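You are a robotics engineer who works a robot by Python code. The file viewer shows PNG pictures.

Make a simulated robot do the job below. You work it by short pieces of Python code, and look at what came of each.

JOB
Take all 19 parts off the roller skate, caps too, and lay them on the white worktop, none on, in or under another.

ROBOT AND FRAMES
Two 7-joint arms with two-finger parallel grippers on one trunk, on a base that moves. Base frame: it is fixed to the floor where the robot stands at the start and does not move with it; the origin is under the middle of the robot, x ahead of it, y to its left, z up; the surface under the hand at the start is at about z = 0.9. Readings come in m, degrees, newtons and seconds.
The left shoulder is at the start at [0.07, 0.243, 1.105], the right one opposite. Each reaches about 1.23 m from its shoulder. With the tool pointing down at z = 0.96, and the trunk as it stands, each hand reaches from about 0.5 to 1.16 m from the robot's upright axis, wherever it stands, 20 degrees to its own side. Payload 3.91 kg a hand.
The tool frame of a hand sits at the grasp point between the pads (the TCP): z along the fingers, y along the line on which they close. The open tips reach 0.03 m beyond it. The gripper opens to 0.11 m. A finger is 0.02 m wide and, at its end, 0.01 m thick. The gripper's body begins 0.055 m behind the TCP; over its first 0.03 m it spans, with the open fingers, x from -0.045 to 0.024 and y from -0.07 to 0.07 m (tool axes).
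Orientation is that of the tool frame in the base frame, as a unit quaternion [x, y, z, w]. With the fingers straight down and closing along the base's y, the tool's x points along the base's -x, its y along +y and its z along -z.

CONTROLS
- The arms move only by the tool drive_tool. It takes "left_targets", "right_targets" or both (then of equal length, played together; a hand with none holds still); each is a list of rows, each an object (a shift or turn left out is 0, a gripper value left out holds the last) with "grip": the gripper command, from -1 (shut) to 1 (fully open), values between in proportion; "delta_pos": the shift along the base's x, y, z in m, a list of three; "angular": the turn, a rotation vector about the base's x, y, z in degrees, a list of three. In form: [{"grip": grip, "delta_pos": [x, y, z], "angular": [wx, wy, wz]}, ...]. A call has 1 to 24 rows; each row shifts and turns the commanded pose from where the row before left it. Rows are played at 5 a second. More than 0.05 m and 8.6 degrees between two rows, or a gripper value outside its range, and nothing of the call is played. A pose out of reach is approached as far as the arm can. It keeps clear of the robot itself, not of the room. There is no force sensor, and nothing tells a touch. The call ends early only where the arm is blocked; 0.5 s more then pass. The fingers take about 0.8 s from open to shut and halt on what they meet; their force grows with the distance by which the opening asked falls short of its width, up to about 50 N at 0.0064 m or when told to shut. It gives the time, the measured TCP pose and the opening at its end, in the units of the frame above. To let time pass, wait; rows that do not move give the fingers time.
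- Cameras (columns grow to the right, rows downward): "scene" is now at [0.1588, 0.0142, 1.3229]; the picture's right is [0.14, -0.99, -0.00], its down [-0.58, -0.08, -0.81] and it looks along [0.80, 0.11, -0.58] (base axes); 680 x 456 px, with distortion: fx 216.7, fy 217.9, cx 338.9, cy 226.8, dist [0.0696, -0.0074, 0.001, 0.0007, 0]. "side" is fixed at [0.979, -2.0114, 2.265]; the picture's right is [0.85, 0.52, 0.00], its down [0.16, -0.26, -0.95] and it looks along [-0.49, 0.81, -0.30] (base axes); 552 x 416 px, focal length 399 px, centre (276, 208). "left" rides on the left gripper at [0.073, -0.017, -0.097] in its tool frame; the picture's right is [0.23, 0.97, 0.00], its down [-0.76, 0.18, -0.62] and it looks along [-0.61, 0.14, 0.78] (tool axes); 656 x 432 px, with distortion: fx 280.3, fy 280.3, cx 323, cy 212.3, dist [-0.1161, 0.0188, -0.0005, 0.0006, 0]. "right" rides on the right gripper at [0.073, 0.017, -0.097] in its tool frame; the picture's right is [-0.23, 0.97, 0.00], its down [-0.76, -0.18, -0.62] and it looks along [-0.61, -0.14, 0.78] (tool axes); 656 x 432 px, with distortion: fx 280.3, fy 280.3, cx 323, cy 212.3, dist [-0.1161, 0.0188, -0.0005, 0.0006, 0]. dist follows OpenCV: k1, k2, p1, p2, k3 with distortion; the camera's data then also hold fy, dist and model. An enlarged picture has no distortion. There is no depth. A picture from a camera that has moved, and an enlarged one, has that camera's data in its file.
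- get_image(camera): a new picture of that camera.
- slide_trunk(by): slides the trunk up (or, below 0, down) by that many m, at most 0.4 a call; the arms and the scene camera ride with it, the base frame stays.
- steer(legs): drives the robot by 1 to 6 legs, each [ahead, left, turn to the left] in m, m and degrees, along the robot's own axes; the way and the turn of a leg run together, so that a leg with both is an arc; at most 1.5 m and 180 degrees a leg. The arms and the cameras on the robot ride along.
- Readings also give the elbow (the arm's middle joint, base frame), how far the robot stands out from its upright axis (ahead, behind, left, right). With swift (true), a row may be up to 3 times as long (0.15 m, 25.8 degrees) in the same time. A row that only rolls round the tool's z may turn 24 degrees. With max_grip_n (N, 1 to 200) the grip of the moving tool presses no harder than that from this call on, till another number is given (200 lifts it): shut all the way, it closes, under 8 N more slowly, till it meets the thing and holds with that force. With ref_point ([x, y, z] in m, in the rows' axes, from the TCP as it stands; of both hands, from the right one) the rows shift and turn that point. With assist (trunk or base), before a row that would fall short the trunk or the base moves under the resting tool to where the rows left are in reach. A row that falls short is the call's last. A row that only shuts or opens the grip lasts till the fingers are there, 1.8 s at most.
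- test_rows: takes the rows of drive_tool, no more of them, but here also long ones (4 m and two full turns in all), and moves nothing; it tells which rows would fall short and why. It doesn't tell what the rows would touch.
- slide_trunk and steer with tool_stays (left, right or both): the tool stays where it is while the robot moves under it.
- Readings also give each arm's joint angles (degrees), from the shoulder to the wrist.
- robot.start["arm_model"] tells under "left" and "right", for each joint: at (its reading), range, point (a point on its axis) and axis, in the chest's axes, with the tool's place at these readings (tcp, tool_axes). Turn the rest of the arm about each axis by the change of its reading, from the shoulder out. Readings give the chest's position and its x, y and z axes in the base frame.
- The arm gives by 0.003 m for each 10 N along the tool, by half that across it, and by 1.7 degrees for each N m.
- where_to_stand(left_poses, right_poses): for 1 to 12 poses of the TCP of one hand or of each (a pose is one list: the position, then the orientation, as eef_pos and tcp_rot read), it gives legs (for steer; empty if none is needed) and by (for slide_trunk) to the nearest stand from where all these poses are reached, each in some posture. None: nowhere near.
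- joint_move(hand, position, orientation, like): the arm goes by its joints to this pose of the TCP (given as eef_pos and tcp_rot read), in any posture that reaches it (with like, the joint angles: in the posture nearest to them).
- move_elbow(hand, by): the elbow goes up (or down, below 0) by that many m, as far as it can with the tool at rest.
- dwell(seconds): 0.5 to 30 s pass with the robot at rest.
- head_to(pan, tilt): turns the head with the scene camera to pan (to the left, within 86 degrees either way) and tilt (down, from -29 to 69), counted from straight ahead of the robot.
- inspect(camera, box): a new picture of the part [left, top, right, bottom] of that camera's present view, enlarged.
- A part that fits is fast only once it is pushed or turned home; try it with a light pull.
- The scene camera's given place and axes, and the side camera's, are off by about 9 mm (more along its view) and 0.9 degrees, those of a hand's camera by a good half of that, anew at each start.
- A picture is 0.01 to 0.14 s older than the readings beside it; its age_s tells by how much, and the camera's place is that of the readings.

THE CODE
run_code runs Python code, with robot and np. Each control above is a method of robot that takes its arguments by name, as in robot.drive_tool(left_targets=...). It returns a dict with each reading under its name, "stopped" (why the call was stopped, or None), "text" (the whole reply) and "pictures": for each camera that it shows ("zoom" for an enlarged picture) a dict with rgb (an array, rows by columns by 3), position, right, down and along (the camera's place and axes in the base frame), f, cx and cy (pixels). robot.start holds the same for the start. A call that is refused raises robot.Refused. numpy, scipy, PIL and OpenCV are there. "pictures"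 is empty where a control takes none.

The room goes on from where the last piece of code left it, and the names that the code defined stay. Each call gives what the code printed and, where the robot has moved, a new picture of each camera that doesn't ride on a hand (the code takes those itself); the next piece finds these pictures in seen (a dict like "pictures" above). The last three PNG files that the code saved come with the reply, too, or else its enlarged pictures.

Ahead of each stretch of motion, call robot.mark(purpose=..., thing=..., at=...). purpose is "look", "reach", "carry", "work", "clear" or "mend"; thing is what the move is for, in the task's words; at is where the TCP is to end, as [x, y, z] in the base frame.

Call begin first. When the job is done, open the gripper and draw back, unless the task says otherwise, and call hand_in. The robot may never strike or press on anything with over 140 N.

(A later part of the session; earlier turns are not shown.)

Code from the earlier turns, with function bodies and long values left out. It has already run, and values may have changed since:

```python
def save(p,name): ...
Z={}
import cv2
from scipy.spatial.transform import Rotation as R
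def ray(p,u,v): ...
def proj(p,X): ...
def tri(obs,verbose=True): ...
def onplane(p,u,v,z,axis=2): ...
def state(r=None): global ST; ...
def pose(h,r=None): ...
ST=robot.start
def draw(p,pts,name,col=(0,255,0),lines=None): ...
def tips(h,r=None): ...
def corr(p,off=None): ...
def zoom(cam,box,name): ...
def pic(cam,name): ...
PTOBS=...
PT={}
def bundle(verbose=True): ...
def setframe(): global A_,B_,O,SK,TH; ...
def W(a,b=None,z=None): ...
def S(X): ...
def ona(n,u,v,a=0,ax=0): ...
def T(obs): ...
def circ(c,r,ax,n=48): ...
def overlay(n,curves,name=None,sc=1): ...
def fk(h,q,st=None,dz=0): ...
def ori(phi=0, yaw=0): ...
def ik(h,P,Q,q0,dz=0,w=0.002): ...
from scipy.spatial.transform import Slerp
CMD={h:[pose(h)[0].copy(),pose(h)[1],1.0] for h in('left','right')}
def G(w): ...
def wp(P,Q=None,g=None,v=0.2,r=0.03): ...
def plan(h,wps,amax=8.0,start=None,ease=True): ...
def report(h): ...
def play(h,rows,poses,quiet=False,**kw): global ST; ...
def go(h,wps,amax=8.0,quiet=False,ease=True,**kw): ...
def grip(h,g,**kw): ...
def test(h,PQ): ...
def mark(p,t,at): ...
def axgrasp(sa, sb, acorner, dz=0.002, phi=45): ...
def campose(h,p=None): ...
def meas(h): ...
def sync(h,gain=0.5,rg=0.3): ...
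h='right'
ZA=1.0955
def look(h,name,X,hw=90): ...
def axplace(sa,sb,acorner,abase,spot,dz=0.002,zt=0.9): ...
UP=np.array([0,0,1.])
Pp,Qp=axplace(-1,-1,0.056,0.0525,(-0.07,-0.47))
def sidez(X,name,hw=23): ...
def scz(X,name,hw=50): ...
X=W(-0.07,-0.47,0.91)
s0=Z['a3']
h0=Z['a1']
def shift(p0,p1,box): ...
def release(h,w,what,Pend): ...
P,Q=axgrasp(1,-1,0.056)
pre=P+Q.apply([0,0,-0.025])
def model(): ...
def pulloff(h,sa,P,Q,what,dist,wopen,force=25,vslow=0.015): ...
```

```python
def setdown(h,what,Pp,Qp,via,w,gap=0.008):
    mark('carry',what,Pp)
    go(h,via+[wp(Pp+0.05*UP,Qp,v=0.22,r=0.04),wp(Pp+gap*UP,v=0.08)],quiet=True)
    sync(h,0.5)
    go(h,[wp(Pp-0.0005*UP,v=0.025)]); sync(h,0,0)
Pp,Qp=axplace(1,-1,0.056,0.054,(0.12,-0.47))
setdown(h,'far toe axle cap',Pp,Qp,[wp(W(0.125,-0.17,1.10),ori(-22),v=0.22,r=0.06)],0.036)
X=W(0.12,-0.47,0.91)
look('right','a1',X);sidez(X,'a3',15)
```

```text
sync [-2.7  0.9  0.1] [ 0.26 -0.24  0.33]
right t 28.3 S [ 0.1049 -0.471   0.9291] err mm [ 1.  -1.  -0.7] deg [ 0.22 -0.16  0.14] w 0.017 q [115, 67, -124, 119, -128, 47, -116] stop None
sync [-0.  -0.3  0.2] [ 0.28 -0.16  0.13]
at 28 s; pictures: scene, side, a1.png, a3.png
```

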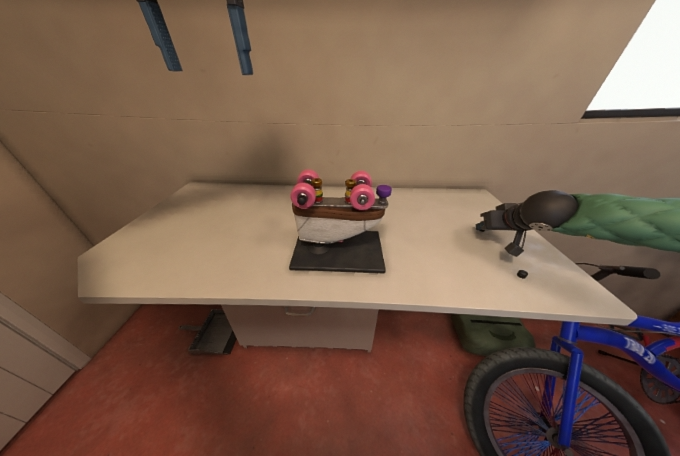

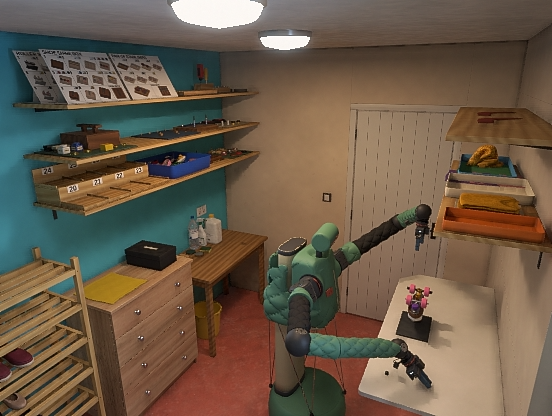

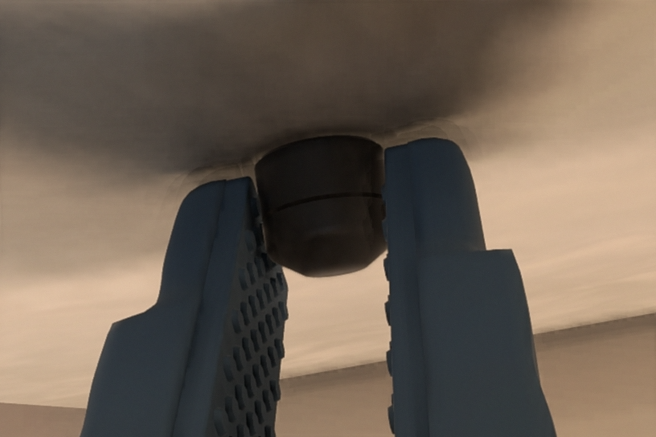

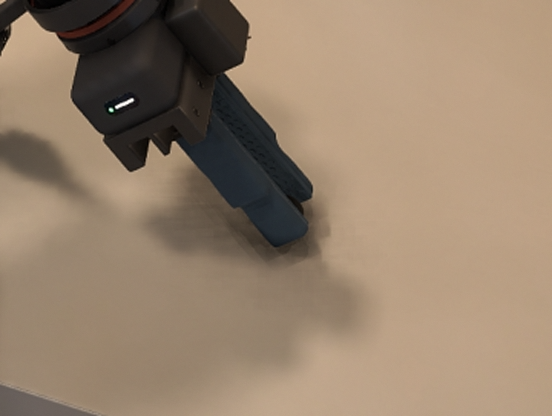

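```python
def handpts(h,w):
    L=[]
    for s in(-1,1):
        for z in np.linspace(-0.055,0.03,12):
            t=0.01 if z>0 else 0.015
            for x in(-0.01,0,0.01):
                for y in(0,t): L.append([x,s*(w/2+y),z])
    for x in np.linspace(-0.045,0.024,6):
        for y in np.linspace(-0.07,0.07,11):
            for z in(-0.055,-0.085,-0.12): L.append([x,y,z])
    cy=-0.017 if h=='left' else 0.017
    for d in np.array(np.meshgrid([-1,1],[-1,1],[-1,1])).reshape(3,-1).T: L.append(np.array([0.078,cy,-0.104])+0.018*d)
    return np.array(L)
def sd_cyl(X,c,r,hl,ax):
    d=X-np.array(c); l=np.abs(d[:,ax])-hl; rr=np.linalg.norm(np.delete(d,ax,1),axis=1)-r
    return np.minimum(np.maximum(l,rr),0)+np.hypot(np.maximum(l,0),np.maximum(rr,0))
def sd_box(X,lo,hi):
    q=np.maximum(np.array(lo)-X,X-np.array(hi)); return np.linalg.norm(np.maximum(q,0),axis=1)+np.minimum(q.max(1),0)
OBS={'boot':('b',[-.045,-.135,.9],[.045,.115,1.06]),'stand':('b',[-.086,-.136,.9],[.086,.112,.914]),'table':('b',[-.17,-.63,.8],[.43,.7,.9]),'stop':('c',[0,-.12,1.08],.018,.019,2)}
for sb,nm in((1,'heel'),(-1,'toe')):
    OBS['stack'+nm]=('c',[0,sb*.04,1.088],.0135,.028,2); OBS['axle'+nm]=('c',[0,sb*.066,ZA],.007,.061,0)
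    for sa,n2 in((1,'far'),(-1,'near')):
        OBS['wheel'+n2+nm]=('c',[sa*.0385,sb*.066,ZA],.027,.0135,0); OBS['cap'+n2+nm]=('c',[sa*.061,sb*.066,ZA],.0087,.009,0)
def moved(n,a,b,r,ht): OBS[n]=('c',[a,b,.9+ht/2],r,ht/2,2)
moved('capneartoe',-.07,-.47,.009,.018);moved('capfartoe',.12,-.47,.009,.018)
def check(h,wps,amax=8.0,start=None,reach=False,w=None,show=4):
    rows,poses=plan(h,wps,amax,start=start); best={}
    pp=start or CMD[h]
    for i,(P,Q,g) in enumerate(poses):
        for f in(.33,.67,1):
            Pi=pp[0]+(P-pp[0])*f; Qi=Slerp([0,1],R.concatenate([pp[1],Q]))(f)
            Xp=S(Pi+Qi.apply(handpts(h,w or max(0.055*(g+1),0.0))))
            for n,o in OBS.items():
                d=(sd_box(Xp,*o[1:]) if o[0]=='b' else sd_cyl(Xp,*o[1:])).min()
                if d<best.get(n,(9,))[0]: best[n]=(round(float(d),4),i)
        pp=(P,Q,g)
    print(len(rows),'rows',sorted(best.items(),key=lambda t:t[1][0])[:show])
    if reach:
        step=int(np.ceil(len(poses)/24)); test(h,[(p[0],p[1]) for p in poses[::-1][::step][::-1]])
    return best
P,Q=axgrasp(-1,1,0.056); pre=P+Q.apply([0,0,-0.025])
wps=[wp(Pp+W(-0.01,0,0.045)-O,g=G(0.036),v=0.12,r=0.03),wp(W(-0.06,-0.17,1.175),v=0.22,r=0.08),wp(pre+W(-0.015,-0.02,0.025)-O,Q,v=0.22,r=0.04),wp(pre,v=0.1)]
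check(h,wps,reach=True,w=0.036)
```

```text
19 rows [('table', (0.0045, 0)), ('capfartoe', (0.009, 0)), ('capnearheel', (0.0171, 18)), ('wheelnearheel', (0.0217, 18))]
every row is in reach
at 28 s; pictures: scene, side
```

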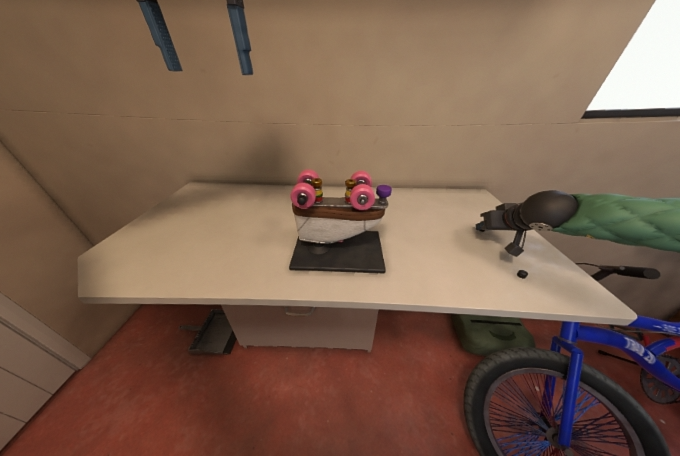

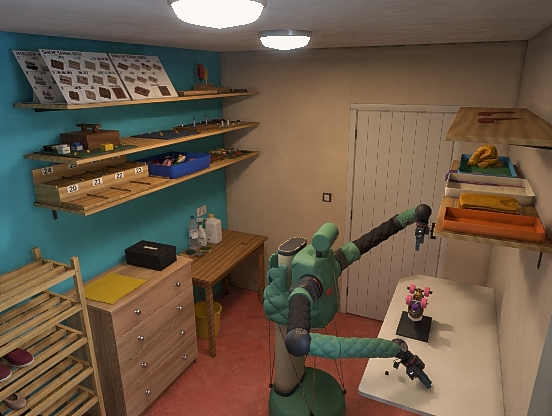

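```python
release(h,0.036,'far toe axle cap',Pp+0.04*UP)
mark('reach','near heel axle cap',P)
go(h,wps); sync(h,0.6)
look('right','a1',W(-0.04,0.066,ZA),100);overlay('a1',model())
```

```text
right t 33.9 S [-0.101   0.065   1.1272] err mm [ 1.  -1.  -2.1] deg [-0.12 -0.11  0.06] w 0.0359 q [132, 13, -102, 130, -103, 79, -66] stop None
sync [ 0.7 -1.1 -1.6] [-0.11 -0.1  -0.02]
at 34 s; pictures: scene, side, a1.png, a1_o.png
```

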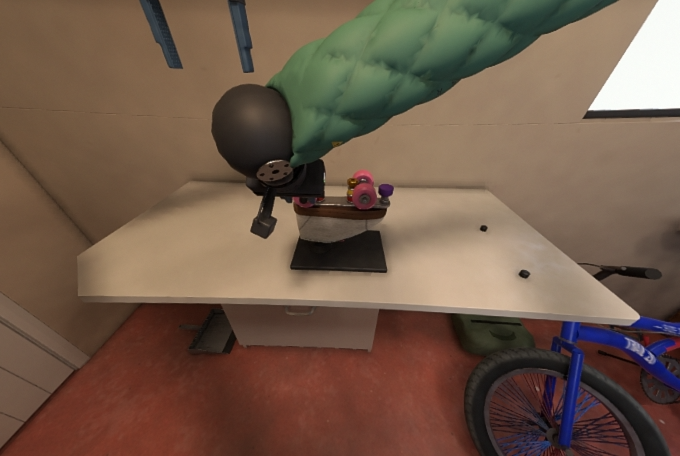

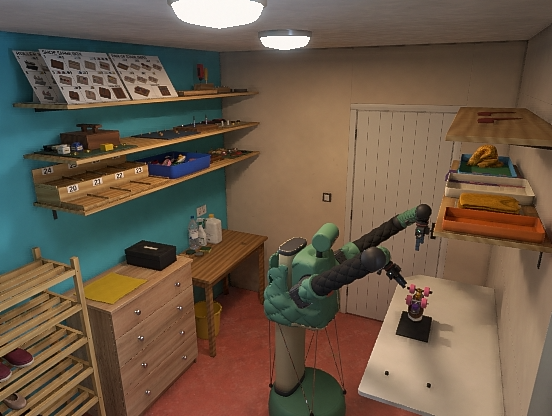

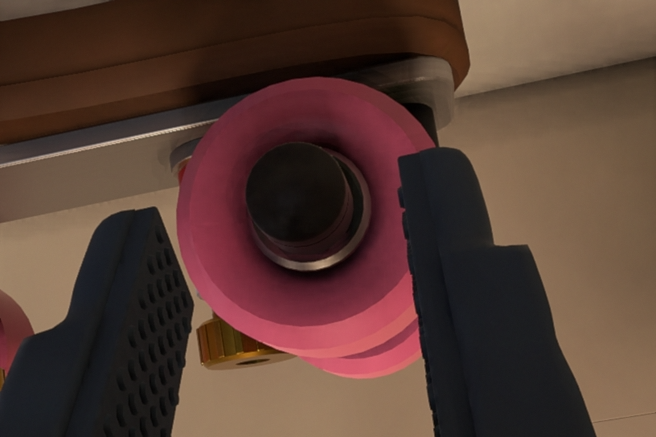

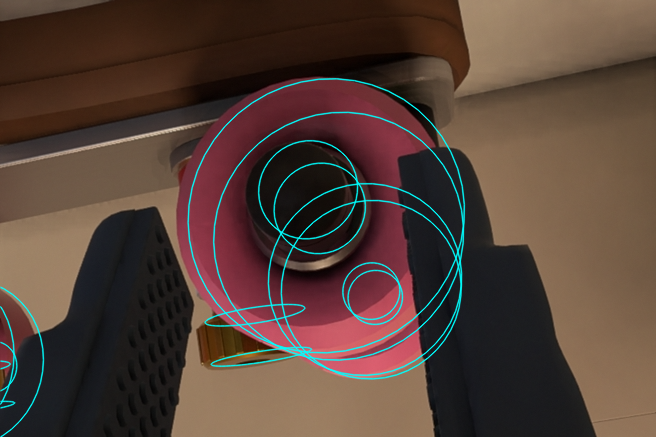

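```python
Z['b2']=Z['a1']
PTOBS['hn']+=[('b2',252,361),('r1h',164,377)]
PTOBS['nhc']=[('zs1',186,331),('zl2',321,52),('b2',294,188),('r1h',445,148)]
PTOBS['ntc']=[('zs2',288,346),('zl3',289,49),('r1z',321,205)]
bundle(False)
for n in PT: print(n,S(PT[n]))
for n in('b2','r1h','r1z','b1'):
    p=Z[n];P_,Q_=campose('right',p);P2,Q2=pose('right',p['st']);print(n,(P_-P2)@SK*1000,np.degrees((Q_*Q2.inv()).as_rotvec()))
```

```text
left [-3.4  1.1 -8. ] [ 0.03 -0.25  0.32] sd [0.5 0.6 0.7] [0.17 0.14 0.1 ]
right [ 2.3 -5.   7.2] [ 0.18  0.05 -0.21] sd [0.5 0.5 0.7] [0.18 0.16 0.09]
scene [ 1.3 -2.2  7.6] [ 0.03  0.45 -0.45] sd [1.5 2.1 1.3] [0.29 0.13 0.09]
side [-0.3  1.2 -0.1] [-0.54 -0.01  0.25] sd [5.3 5.3 5.5] [0.21 0.16 0.49]
finger [0.0096 0.0007 0.0301] cost 21.404996745266423
hn [0.6305 0.1252 1.1158] [0.7 0.4 0.5]
tn [0.6383 0.0459 1.1155] [0.6 0.4 0.5]
nhc [0.5595 0.1442 1.0959] [0.7 0.4 0.5]
ntc [0.5719 0.0137 1.0964] [0.9 0.5 0.6]
hn [-0.0006  0.039   1.1158]
tn [-0.0005 -0.0407  1.1155]
nhc [-0.0694  0.0648  1.0959]
ntc [-0.0697 -0.0663  1.0964]
b2 [-0.5193 -0.2868  1.1356] [ 0.0214  0.0275 -0.169 ]
r1h [-0.5068  2.004   0.4372] [ 0.0798 -0.0456 -0.2098]
r1z [-0.5068  2.004   0.4372] [ 0.0798 -0.0456 -0.2098]
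b1 [0.4224 0.7489 0.2255] [-0.2557 -0.1257 -0.0166]
at 34 s; pictures: none, as the robot has not moved
```

```python
setframe(); ZA=1.096; print(O,TH,S(PT['nhc']),S(PT['ntc']))
P,Q=axgrasp(-1,1,0.056); P=P-0.0006*B_
pulloff(h,-1,P,Q,'near heel axle cap',0.024,0.034)
zoom('side',[385,270,445,325],'a3');look('right','a1',W(-0.08,0.066,ZA),90)
Pp,Qp=axplace(-1,1,0.056,0.0528,(-0.07,-0.42))
via=[wp(W(-0.115,-0.10,1.12),ori(20),v=0.22,r=0.06)]
check(h,via+[wp(Pp+0.05*UP,Qp,v=0.22,r=0.04),wp(Pp,v=0.08)],w=0.018)
```

```text
[0.6344 0.0855 0.    ] 5.642318974162529 [-0.0687  0.0658  1.0959] [-0.0692 -0.0654  1.0964]
right t 35.8 S [-0.0833  0.0674  1.1117] err mm [ 1.   2.  -0.4] deg [0.01 0.4  0.06] w 0.0173 q [130, 13, -103, 129, -104, 78, -66] stop None
right t 37.4 S [-0.1084  0.0671  1.1114] err mm [-0.1  1.7 -0.7] deg [-0.07  0.04 -0.09] w 0.0174 q [131, 12, -102, 131, -104, 79, -64] stop None
17 rows [('table', (0.0032, 16)), ('capnearheel', (0.0104, 0)), ('axleheel', (0.0194, 0)), ('capneartoe', (0.022, 16))]
at 37 s; pictures: scene, side, a3.png, a1.png
```

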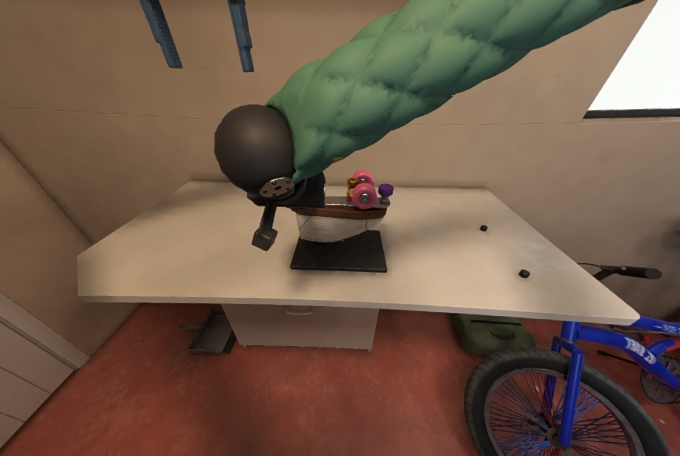

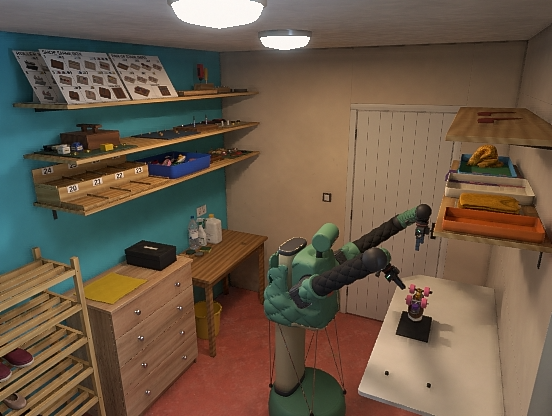

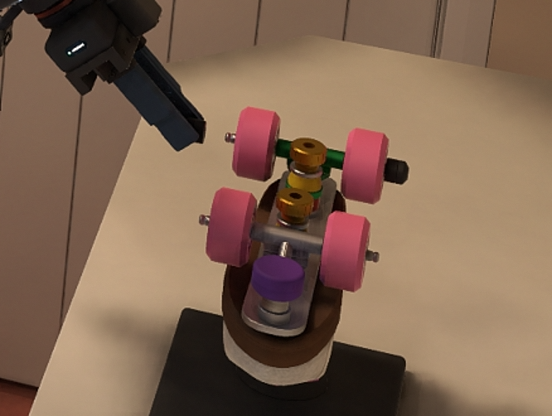

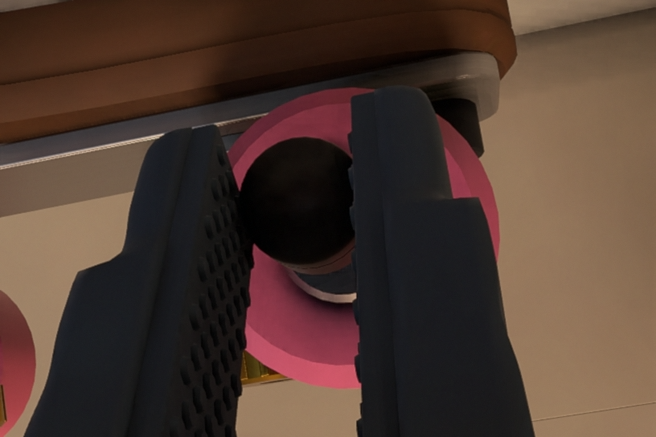

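```python
Pp,Qp=axplace(-1,1,0.056,0.0535,(-0.07,-0.42))
setdown(h,'near heel axle cap',Pp,Qp,via,0.036)
scz(W(-.07,-.42,.91),'a2',35)
moved('capnearheel',-.07,-.42,.009,.018)
P,Q=axgrasp(1,1,0.0567); pre=P+Q.apply([0,0,-0.025])
wps=[wp(Pp+W(0.01,0,0.045)-O,g=G(0.036),v=0.12,r=0.03),wp(W(0.125,-0.12,1.13),v=0.22,r=0.1),wp(pre+W(0.02,-0.03,0.02)-O,Q,v=0.22,r=0.04),wp(pre,v=0.1)]
b=check(h,wps,reach=True,w=0.036)
```

```text
sync [0.1 0.4 0.4] [-0.24  0.26 -0.08]
right t 42.2 S [-0.054  -0.4201  0.9307] err mm [-0.2 -0.1  0.4] deg [ 0.01  0.25 -0.13] w 0.0174 q [108, 54, -117, 106, -53, 108, -136] stop None
sync [-0.9  0.7  1.2] [-0.07  0.28 -0.11]
18 rows [('table', (0.0049, 0)), ('capnearheel', (0.009, 0)), ('capneartoe', (0.013, 0)), ('capfarheel', (0.0178, 17))]
every row is in reach
at 42 s; pictures: scene, side, a2.png
```

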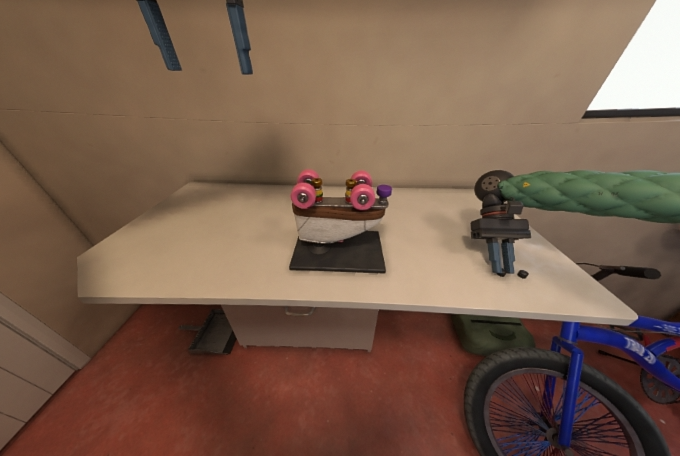

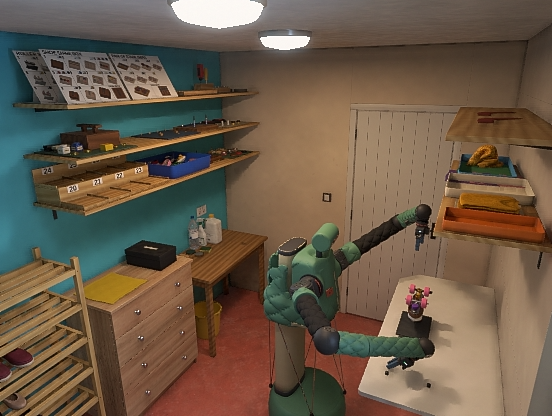

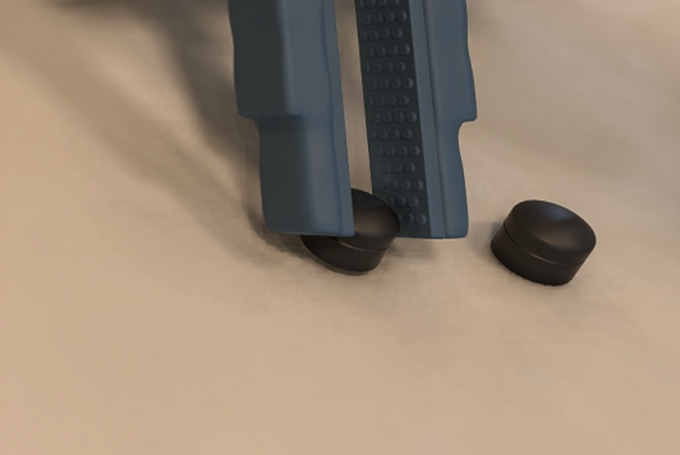

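```python
release(h,0.036,'near heel axle cap',Pp+0.04*UP)
mark('reach','far heel axle cap',P)
go(h,wps); sync(h,0.6)
look('right','a1',W(0.035,0.055,ZA),110);overlay('a1',model())
```

```text
right t 47.9 S [0.1002 0.0654 1.1318] err mm [-2.4 -0.6  2. ] deg [-0.08  0.12 -0.15] w 0.036 q [113, 4, -108, 69, -25, 109, -121] stop None
sync [-2.8  0.1  2.7] [-0.11  0.09 -0.11]
at 48 s; pictures: scene, side, a1.png, a1_o.png
```

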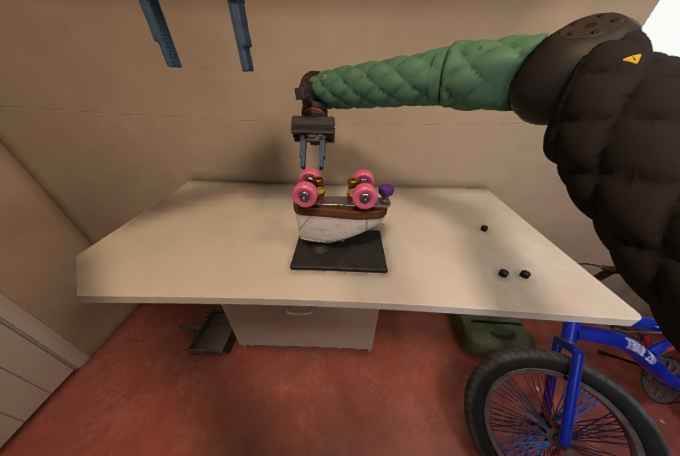

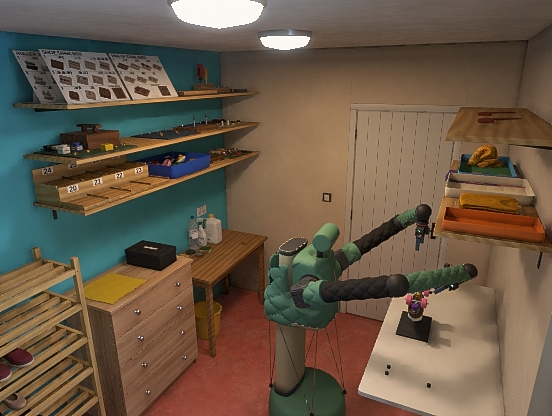

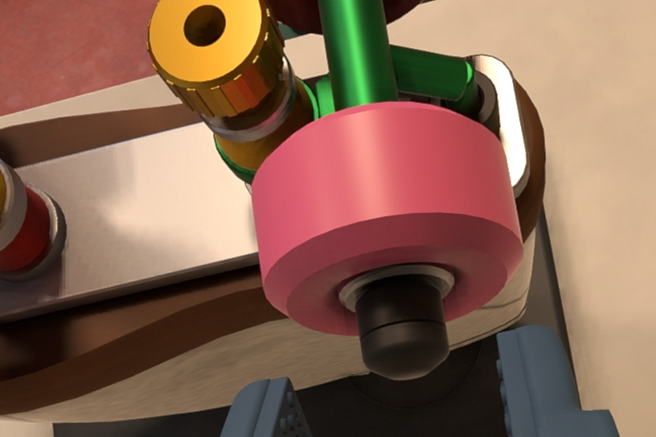

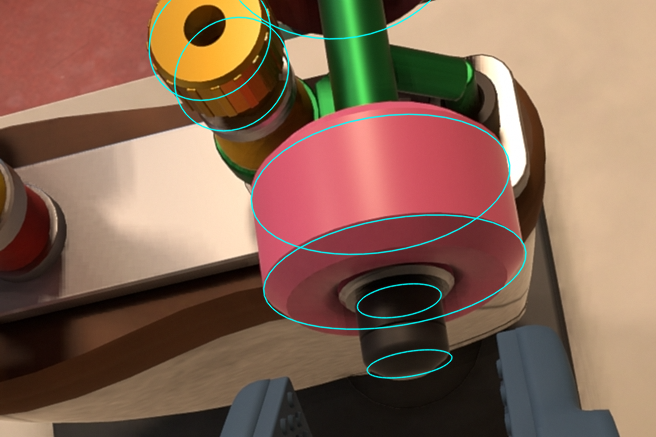

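```python
Z['b3']=Z['a1']; PTOBS['hn'].append(('b3',205,26))
pulloff(h,1,P,Q,'far heel axle cap',0.024,0.034)
look('right','a1',W(0.07,0.066,ZA),90)
Pp,Qp=axplace(1,1,0.0567,0.0535,(0.12,-0.42))
via=[wp(W(0.125,-0.10,1.12),ori(-22),v=0.22,r=0.06)]
b=check(h,via+[wp(Pp+0.05*UP,Qp,v=0.22,r=0.04),wp(Pp,v=0.08)],w=0.018)
```

```text
right t 50.4 S [0.0868 0.0658 1.1097] err mm [ 1.8 -0.2 -2.4] deg [ 0.22  0.11 -0.02] w 0.017 q [113, 5, -108, 73, -26, 106, -120] stop None
right t 52.1 S [0.111  0.0661 1.109 ] err mm [ 2.   0.1 -3.1] deg [0.06 0.11 0.17] w 0.017 q [112, 4, -109, 68, -26, 109, -122] stop None
17 rows [('table', (0.0032, 16)), ('capfarheel', (0.0114, 0)), ('axleheel', (0.0204, 0)), ('capfartoe', (0.022, 16))]
at 52 s; pictures: scene, side, a1.png
```

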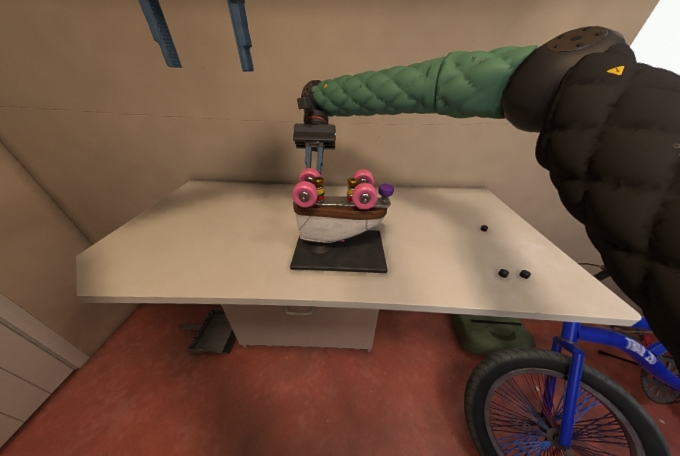

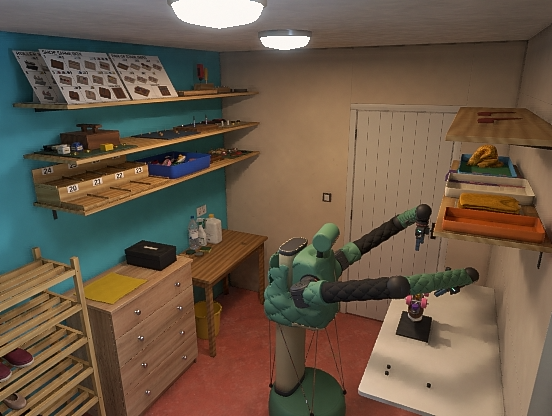

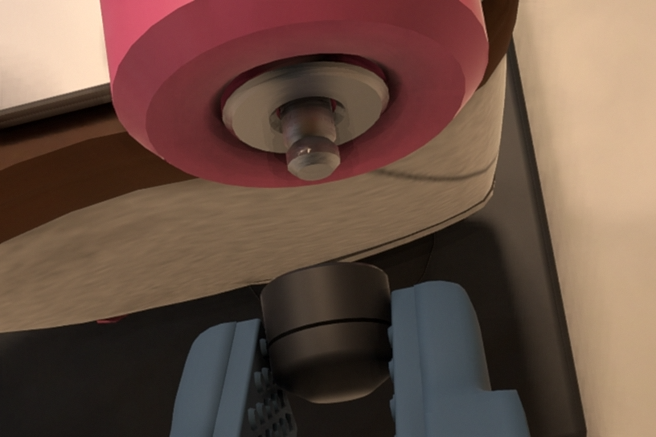

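```python
sync(h,0.6)
def setdown(h,what,Pp,Qp,via,w,gap=0.008,sg=0.25):
    mark('carry',what,Pp)
    go(h,via+[wp(Pp+0.05*UP,Qp,v=0.22,r=0.04),wp(Pp+gap*UP,v=0.07)],quiet=True)
    sync(h,sg)
    go(h,[wp(Pp-0.0005*UP,v=0.02)]); sync(h,0,0)
setdown(h,'far heel axle cap',Pp,Qp,via,0.036)
look('right','a1',W(.12,-.42,.91))
moved('capfarheel',.12,-.42,.009,.018)
P,Q=axgrasp(-1,-1,0.0285); pre=P+Q.apply([0,0,-0.04])
wps=[wp(Pp+W(-0.01,0,0.045)-O,g=G(0.036),v=0.12,r=0.03),wp(W(-0.045,-0.19,1.16),g=G(0.06),v=0.22,r=0.08),wp(pre+W(-0.012,-0.01,0.022)-O,Q,g=G(0.072),v=0.2,r=0.03),wp(pre,v=0.08)]
b=check(h,wps,reach=True)
b=check(h,[wp(P)],start=[pre,Q,G(0.072)])
```

```text
sync [ 1.7 -0.7 -1.5] [0.03 0.08 0.02]
sync [-0.7  0.3  0.4] [0.23 0.13 0.22]
right t 57.5 S [ 0.1044 -0.419   0.9316] err mm [0.6 1.  0.6] deg [ 0.2  -0.02  0.23] w 0.0172 q [112, 63, -121, 121, -131, 51, -110] stop None
sync [0.6 0.7 1.7] [ 0.16 -0.04  0.22]
16 rows [('capfarheel', (-0.0047, 0)), ('table', (0.0056, 0)), ('wheelneartoe', (0.0157, 12)), ('capfartoe', (0.0196, 1))]
every row is in reach
1 rows [('wheelneartoe', (0.009, 0)), ('stop', (0.0116, 0)), ('stacktoe', (0.0167, 0)), ('boot', (0.0239, 0))]
at 58 s; pictures: scene, side, a1.png
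```

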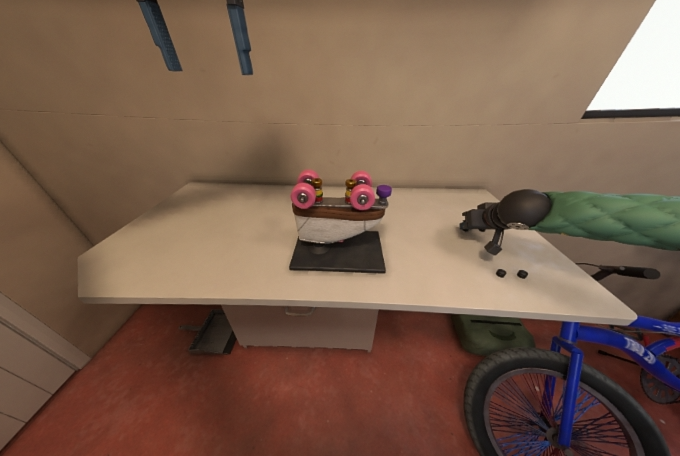

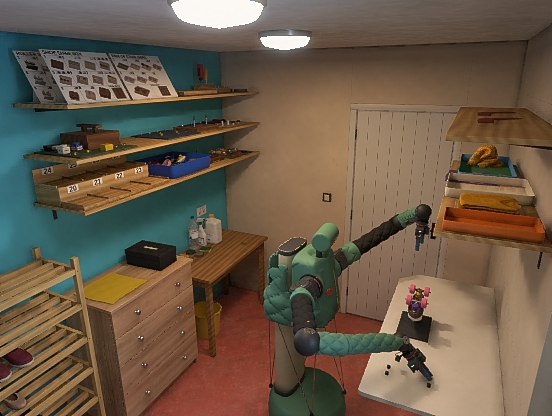

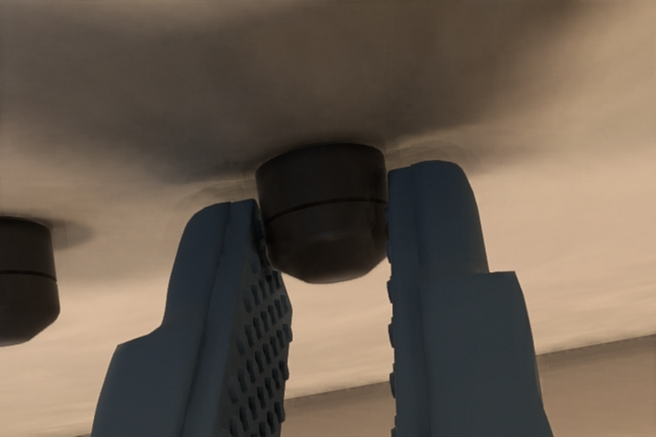

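```python
release(h,0.036,'far heel axle cap',Pp+0.04*UP)
mark('reach','near toe wheel',P)
go(h,wps); sync(h,0.25)
go(h,[wp(P,Q,G(0.07),v=0.06)]); sync(h,0.25)
look('right','a1',W(-0.04,-0.066,ZA),150);zoom('side',[385,270,445,325],'a3')
```

```text
right t 62.6 S [-0.084  -0.0662  1.1378] err mm [ 1.1 -0.2 -2.6] deg [-0.33 -0.06 -0.07] w 0.072 q [130, 30, -103, 137, -106, 79, -76] stop None
sync [ 0.5 -0.5 -1.9] [-0.28 -0.1  -0.11]
right t 64.7 S [-0.0562 -0.0647  1.1102] err mm [ 0.6  1.3 -1.9] deg [-0.11  0.04  0.02] w 0.0705 q [128, 30, -106, 135, -110, 78, -76] stop None
sync [ 0.   1.4 -0.7] [-0.12  0.01 -0.03]
at 65 s; pictures: scene, side, a1.png, a3.png
```

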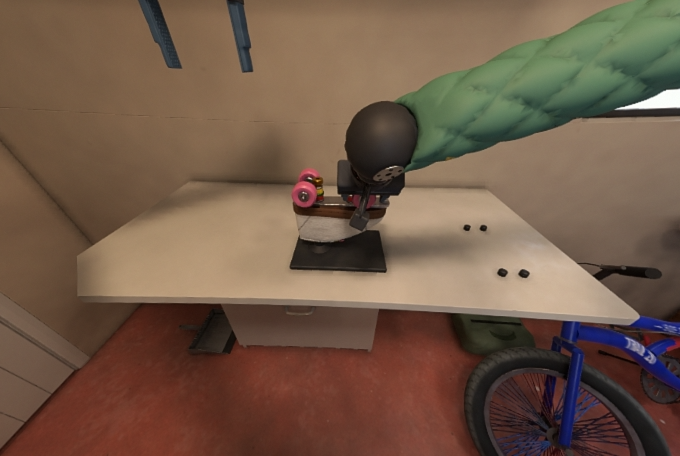

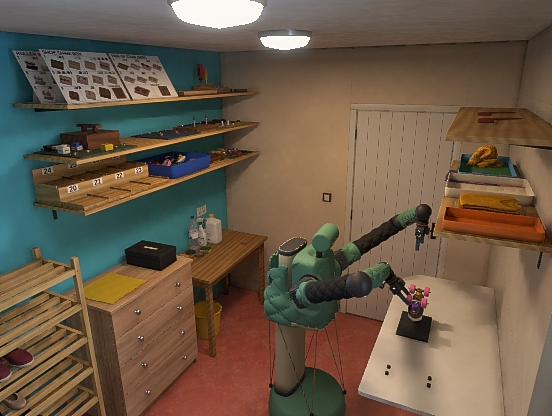

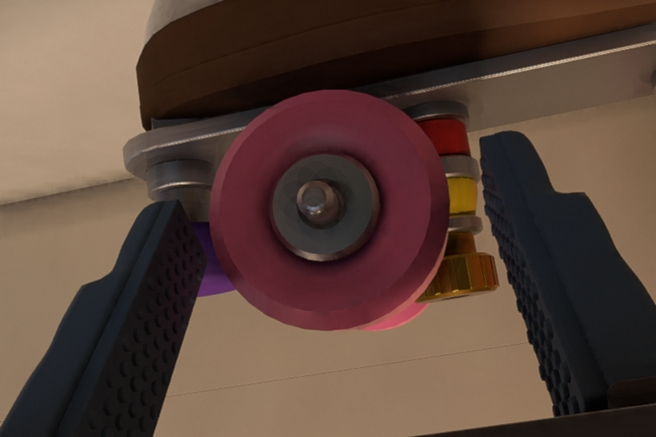

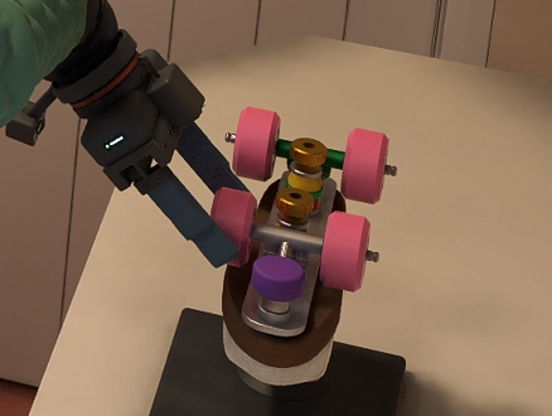

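```python
grip(h,-1,max_grip_n=25)
mark('work','near toe wheel',P-0.048*A_)
go(h,[wp(P-0.01*A_,v=0.02)]); sync(h,0,0)
zoom('left',[50,20,270,165],'a2');zoom('side',[385,270,445,325],'a3')
```

```text
right t 66.2 S [-0.0561 -0.0648  1.11  ] err mm [ 0.7  0.8 -2. ] deg [-0.01  0.14  0.18] w 0.0532 q [127, 30, -105, 135, -110, 78, -76] stop None
right t 67.2 S [-0.0659 -0.066   1.1116] err mm [ 0.9  0.  -0.5] deg [0.1  0.13 0.22] w 0.0532 q [128, 30, -105, 136, -109, 78, -75] stop None
sync [ 0.2  0.5 -0.6] [0.07 0.2  0.12]
at 67 s; pictures: scene, side, a2.png, a3.png
```

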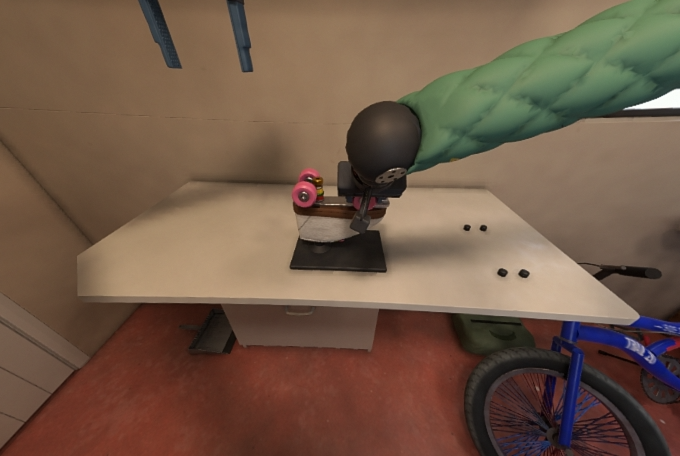

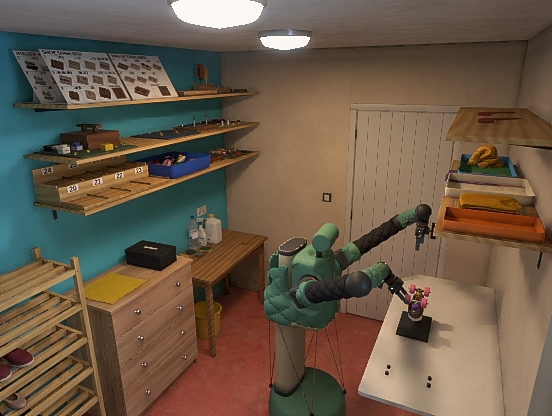

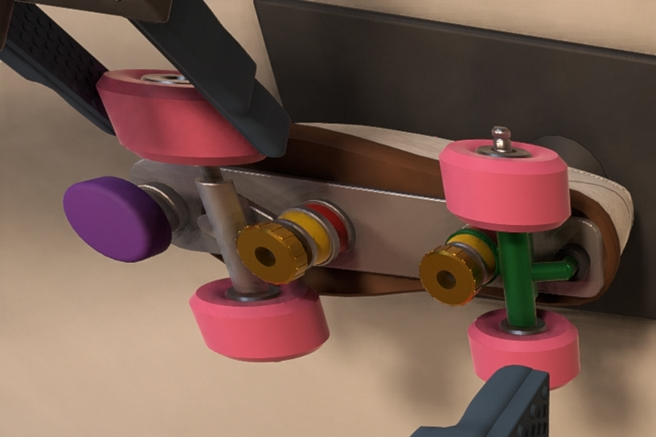

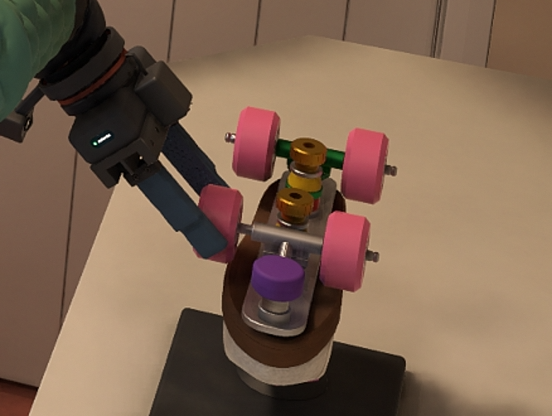

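```python
go(h,[wp(P-0.048*A_,v=0.05)])
zoom('side',[385,270,445,325],'a3')
Pp,Qp=axplace(-1,-1,0.0285,0.025,(-0.07,-0.335))
via=[wp(W(-0.115,-0.17,1.10),ori(18),v=0.22,r=0.06)]
b=check(h,via+[wp(Pp+0.05*UP,Qp,v=0.22,r=0.04),wp(Pp,v=0.08)],w=0.054)
setdown(h,'near toe wheel',Pp,Qp,via,0.068)
scz(W(-.07,-.335,.91),'a2',35)
```

```text
right t 68.9 S [-0.106  -0.0658  1.1115] err mm [-1.2  0.2 -0.6] deg [-0.06  0.29  0.03] w 0.0532 q [129, 30, -104, 140, -108, 80, -72] stop None
16 rows [('table', (0.0035, 15)), ('axletoe', (0.0192, 1)), ('wheelneartoe', (0.0251, 0)), ('capnearheel', (0.039, 14))]
sync [ 0.9 -0.1  0.2] [ 0.08 -0.05 -0.03]
right t 74.2 S [-0.0547 -0.3337  0.9308] err mm [-0.9  1.3 -0.5] deg [ 0.09 -0.02  0.03] w 0.0532 q [107, 48, -116, 108, -49, 103, -130] stop None
sync [-0.7  1.2  0.5] [ 0.08 -0.02 -0.06]
at 74 s; pictures: scene, side, a3.png, a2.png
```

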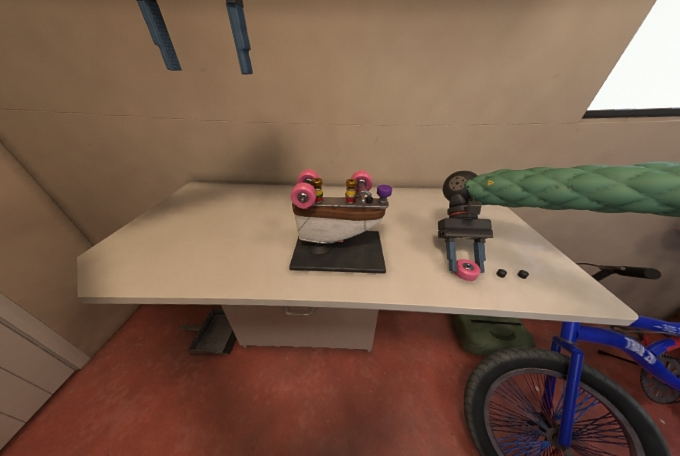

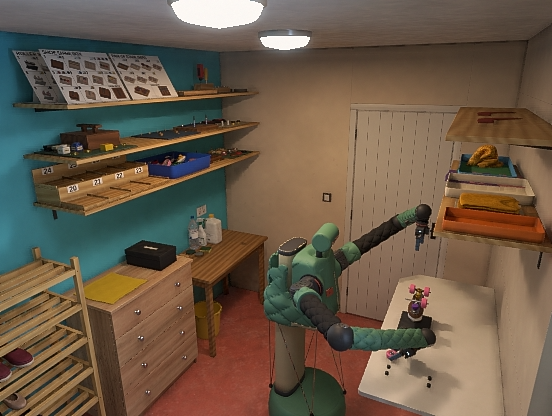

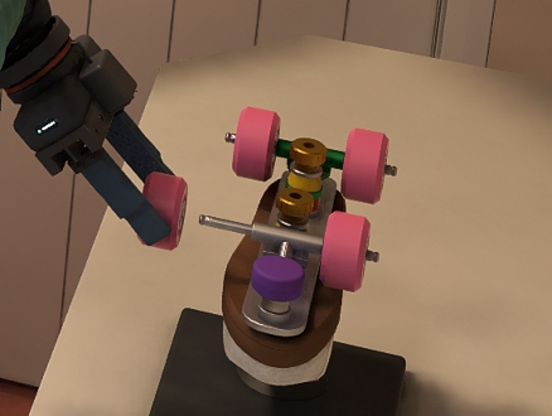

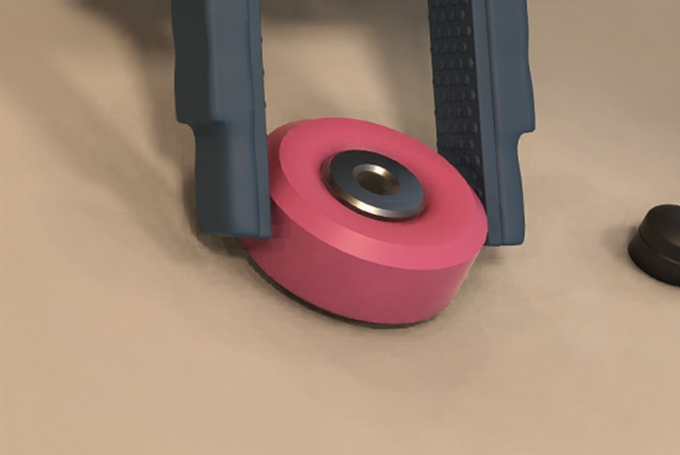

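```python
moved('wheelneartoe',-.07,-.335,.027,.027)
release(h,0.068,'near toe wheel',Pp+0.04*UP)
P,Q=axgrasp(1,-1,0.0285); pre=P+Q.apply([0,0,-0.04])
wps=[wp(Pp+W(0.01,0,0.05)-O,v=0.12,r=0.03),wp(pre+W(0.02,-0.025,0.025)-O,Q,g=G(0.072),v=0.22,r=0.04),wp(pre,v=0.1,r=0.02),wp(P,v=0.06)]
b=check(h,wps)
assert min(v[0] for k,v in b.items() if k not in('table',))>0.005
mark('reach','far toe wheel',P)
go(h,wps); sync(h,0.25)
look('right','a1',W(0.03,-0.066,ZA),150)
```

```text
16 rows [('wheelfartoe', (0.0048, 8)), ('table', (0.0061, 0)), ('wheelneartoe', (0.0069, 1)), ('boot', (0.0087, 7))]
Traceback (most recent call last):
  File "code36", line 7, in <module>
    assert min(v[0] for k,v in b.items() if k not in('table',))>0.005
           ^^^^^^^^^^^^^^^^^^^^^^^^^^^^^^^^^^^^^^^^^^^^^^^^^^^^^^^^^^
AssertionError
at 75 s; pictures: scene, side
```

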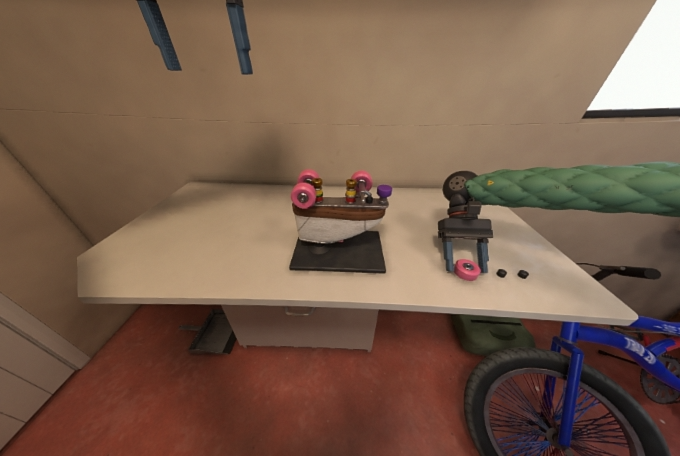

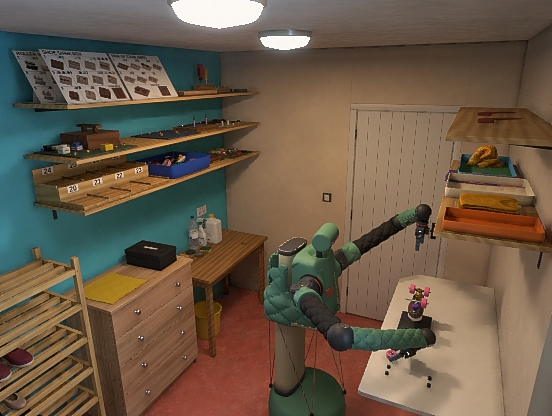

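```python
wps=[wp(Pp+W(0.01,0,0.05)-O,v=0.12,r=0.03),wp(W(0.11,-0.19,1.13),Q,g=G(0.072),v=0.22,r=0.08),wp(pre+W(0.018,0,0.018)-O,v=0.2,r=0.025),wp(pre,v=0.1,r=0.0),wp(P,v=0.06)]
b=check(h,wps,show=6)
assert min(v[0] for k,v in b.items() if k not in('table',))>0.005
mark('reach','far toe wheel',P)
go(h,wps); sync(h,0.25)
look('right','a1',W(0.03,-0.066,ZA),150)
```

```text
17 rows [('table', (0.006, 0)), ('wheelneartoe', (0.0069, 1)), ('wheelfartoe', (0.009, 15)), ('stop', (0.0116, 16)), ('stacktoe', (0.0167, 16)), ('boot', (0.0239, 16))]
right t 79.1 S [ 0.056  -0.0654  1.1132] err mm [-0.8  0.6  1.1] deg [ 0.13  0.07 -0.24] w 0.072 q [116, 18, -110, 86, -28, 106, -122] stop None
sync [-1.   0.5  1.8] [ 0.04  0.03 -0.22]
at 79 s; pictures: scene, side, a1.png
```

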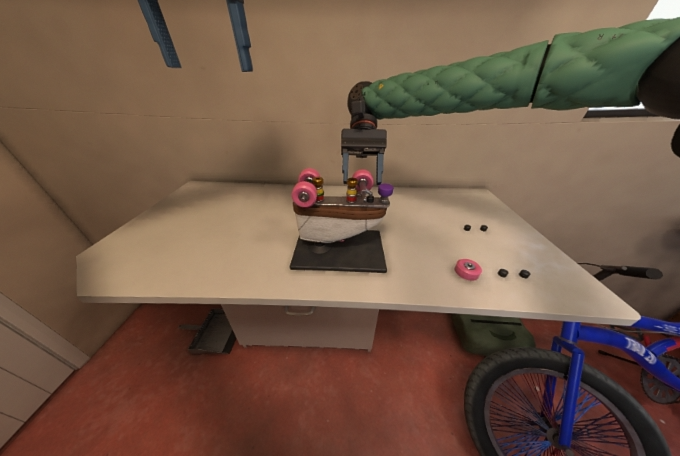

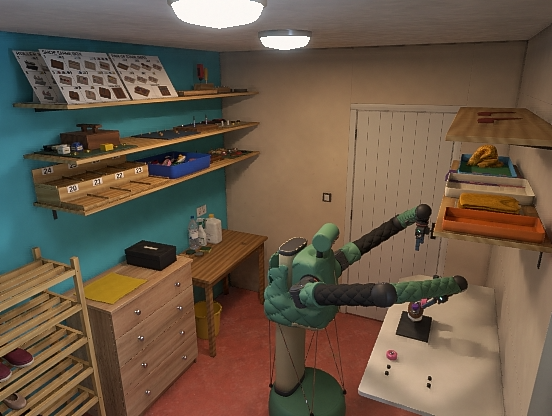

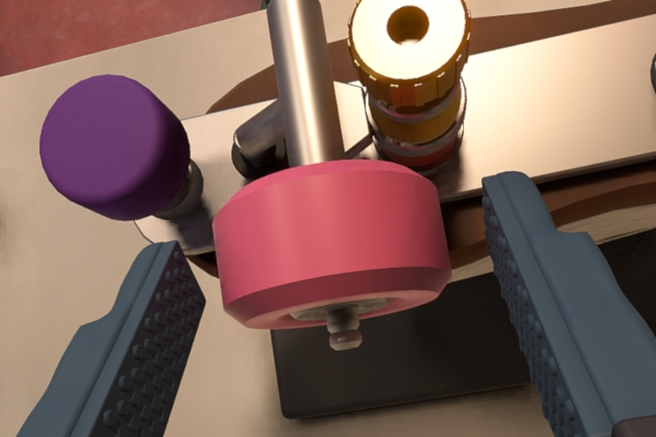

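```python
def wheeloff(sa,what):
    P=CMD[h][0].copy()
    grip(h,-1,max_grip_n=25)
    assert 0.05<ST[h+'_gripper_width']<0.056
    mark('work',what,P+sa*0.048*A_)
    go(h,[wp(P+sa*0.007*A_,v=0.025,r=0),wp(P+sa*0.048*A_,v=0.05)])
    assert 0.05<ST[h+'_gripper_width']<0.056
wheeloff(1,'far toe wheel')
look('right','a1',W(0.07,-0.066,ZA),150)
Pp,Qp=axplace(1,-1,0.0285,0.0257,(0.12,-0.335))
via=[wp(W(0.12,-0.17,1.10),ori(-18),v=0.22,r=0.06)]
b=check(h,via+[wp(Pp+0.05*UP,Qp,v=0.22,r=0.04),wp(Pp,v=0.08)],w=0.054,show=6)
```

```text
right t 80.5 S [ 0.0562 -0.0651  1.1131] err mm [-0.3  0.8  0.5] deg [ 0.07 -0.15 -0.28] w 0.0531 q [116, 18, -110, 86, -28, 106, -122] stop None
right t 82.4 S [ 0.105  -0.0644  1.1133] err mm [0.5 1.5 0.7] deg [ 0.06 -0.3  -0.28] w 0.053 q [114, 16, -111, 78, -29, 110, -125] stop None
16 rows [('table', (0.0028, 15)), ('wheelneartoe', (0.0182, 15)), ('axletoe', (0.0196, 0)), ('wheelfartoe', (0.0251, 0)), ('capfarheel', (0.039, 14)), ('boot', (0.0489, 1))]
at 82 s; pictures: scene, side, a1.png
```

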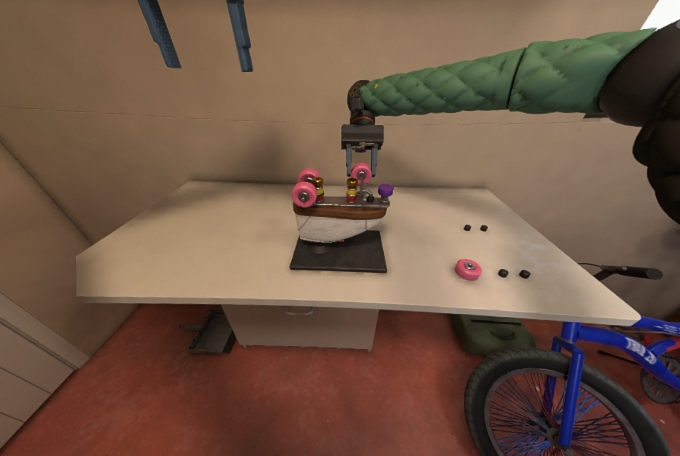

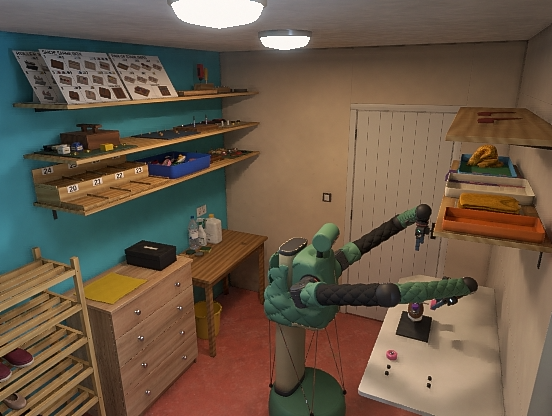

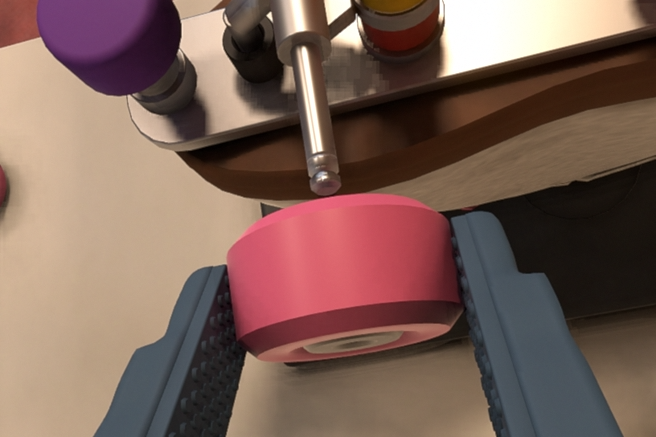

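```python
Pp,Qp=axplace(1,-1,0.0285,0.0257,(0.13,-0.335))
setdown(h,'far toe wheel',Pp,Qp,via,0.068)
look('right','a1',W(.13,-.335,.91),150)
moved('wheelfartoe',.13,-.335,.027,.027)
P,Q=axgrasp(-1,1,0.0285); P=P-0.0005*B_; pre=P+Q.apply([0,0,-0.04])
wps=[wp(Pp+W(-0.01,0,0.05)-O,v=0.12,r=0.03),wp(W(-0.01,-0.2,1.18),Q,g=G(0.072),v=0.22,r=0.08),wp(pre+W(-0.018,0,0.022)-O,v=0.2,r=0.025),wp(pre,v=0.1,r=0.0),wp(P,v=0.06)]
b=check(h,wps,reach=True,show=6,start=[CMD[h][0],CMD[h][1],G(0.068)])
```

```text
sync [0.1 0.2 0.9] [ 0.06 -0.05  0.18]
right t 87.6 S [ 0.1126 -0.334   0.9321] err mm [-1.2  1.   1.5] deg [-0.03 -0.1   0.01] w 0.053 q [114, 54, -123, 122, -133, 54, -99] stop None
sync [-1.3  1.   1.7] [ 0.03 -0.15  0.03]
21 rows [('table', (0.0053, 0)), ('wheelfartoe', (0.0069, 1)), ('wheelnearheel', (0.0085, 19)), ('stackheel', (0.0169, 20)), ('boot', (0.0239, 20)), ('wheelneartoe', (0.0251, 0))]
every row is in reach
at 88 s; pictures: scene, side, a1.png
```

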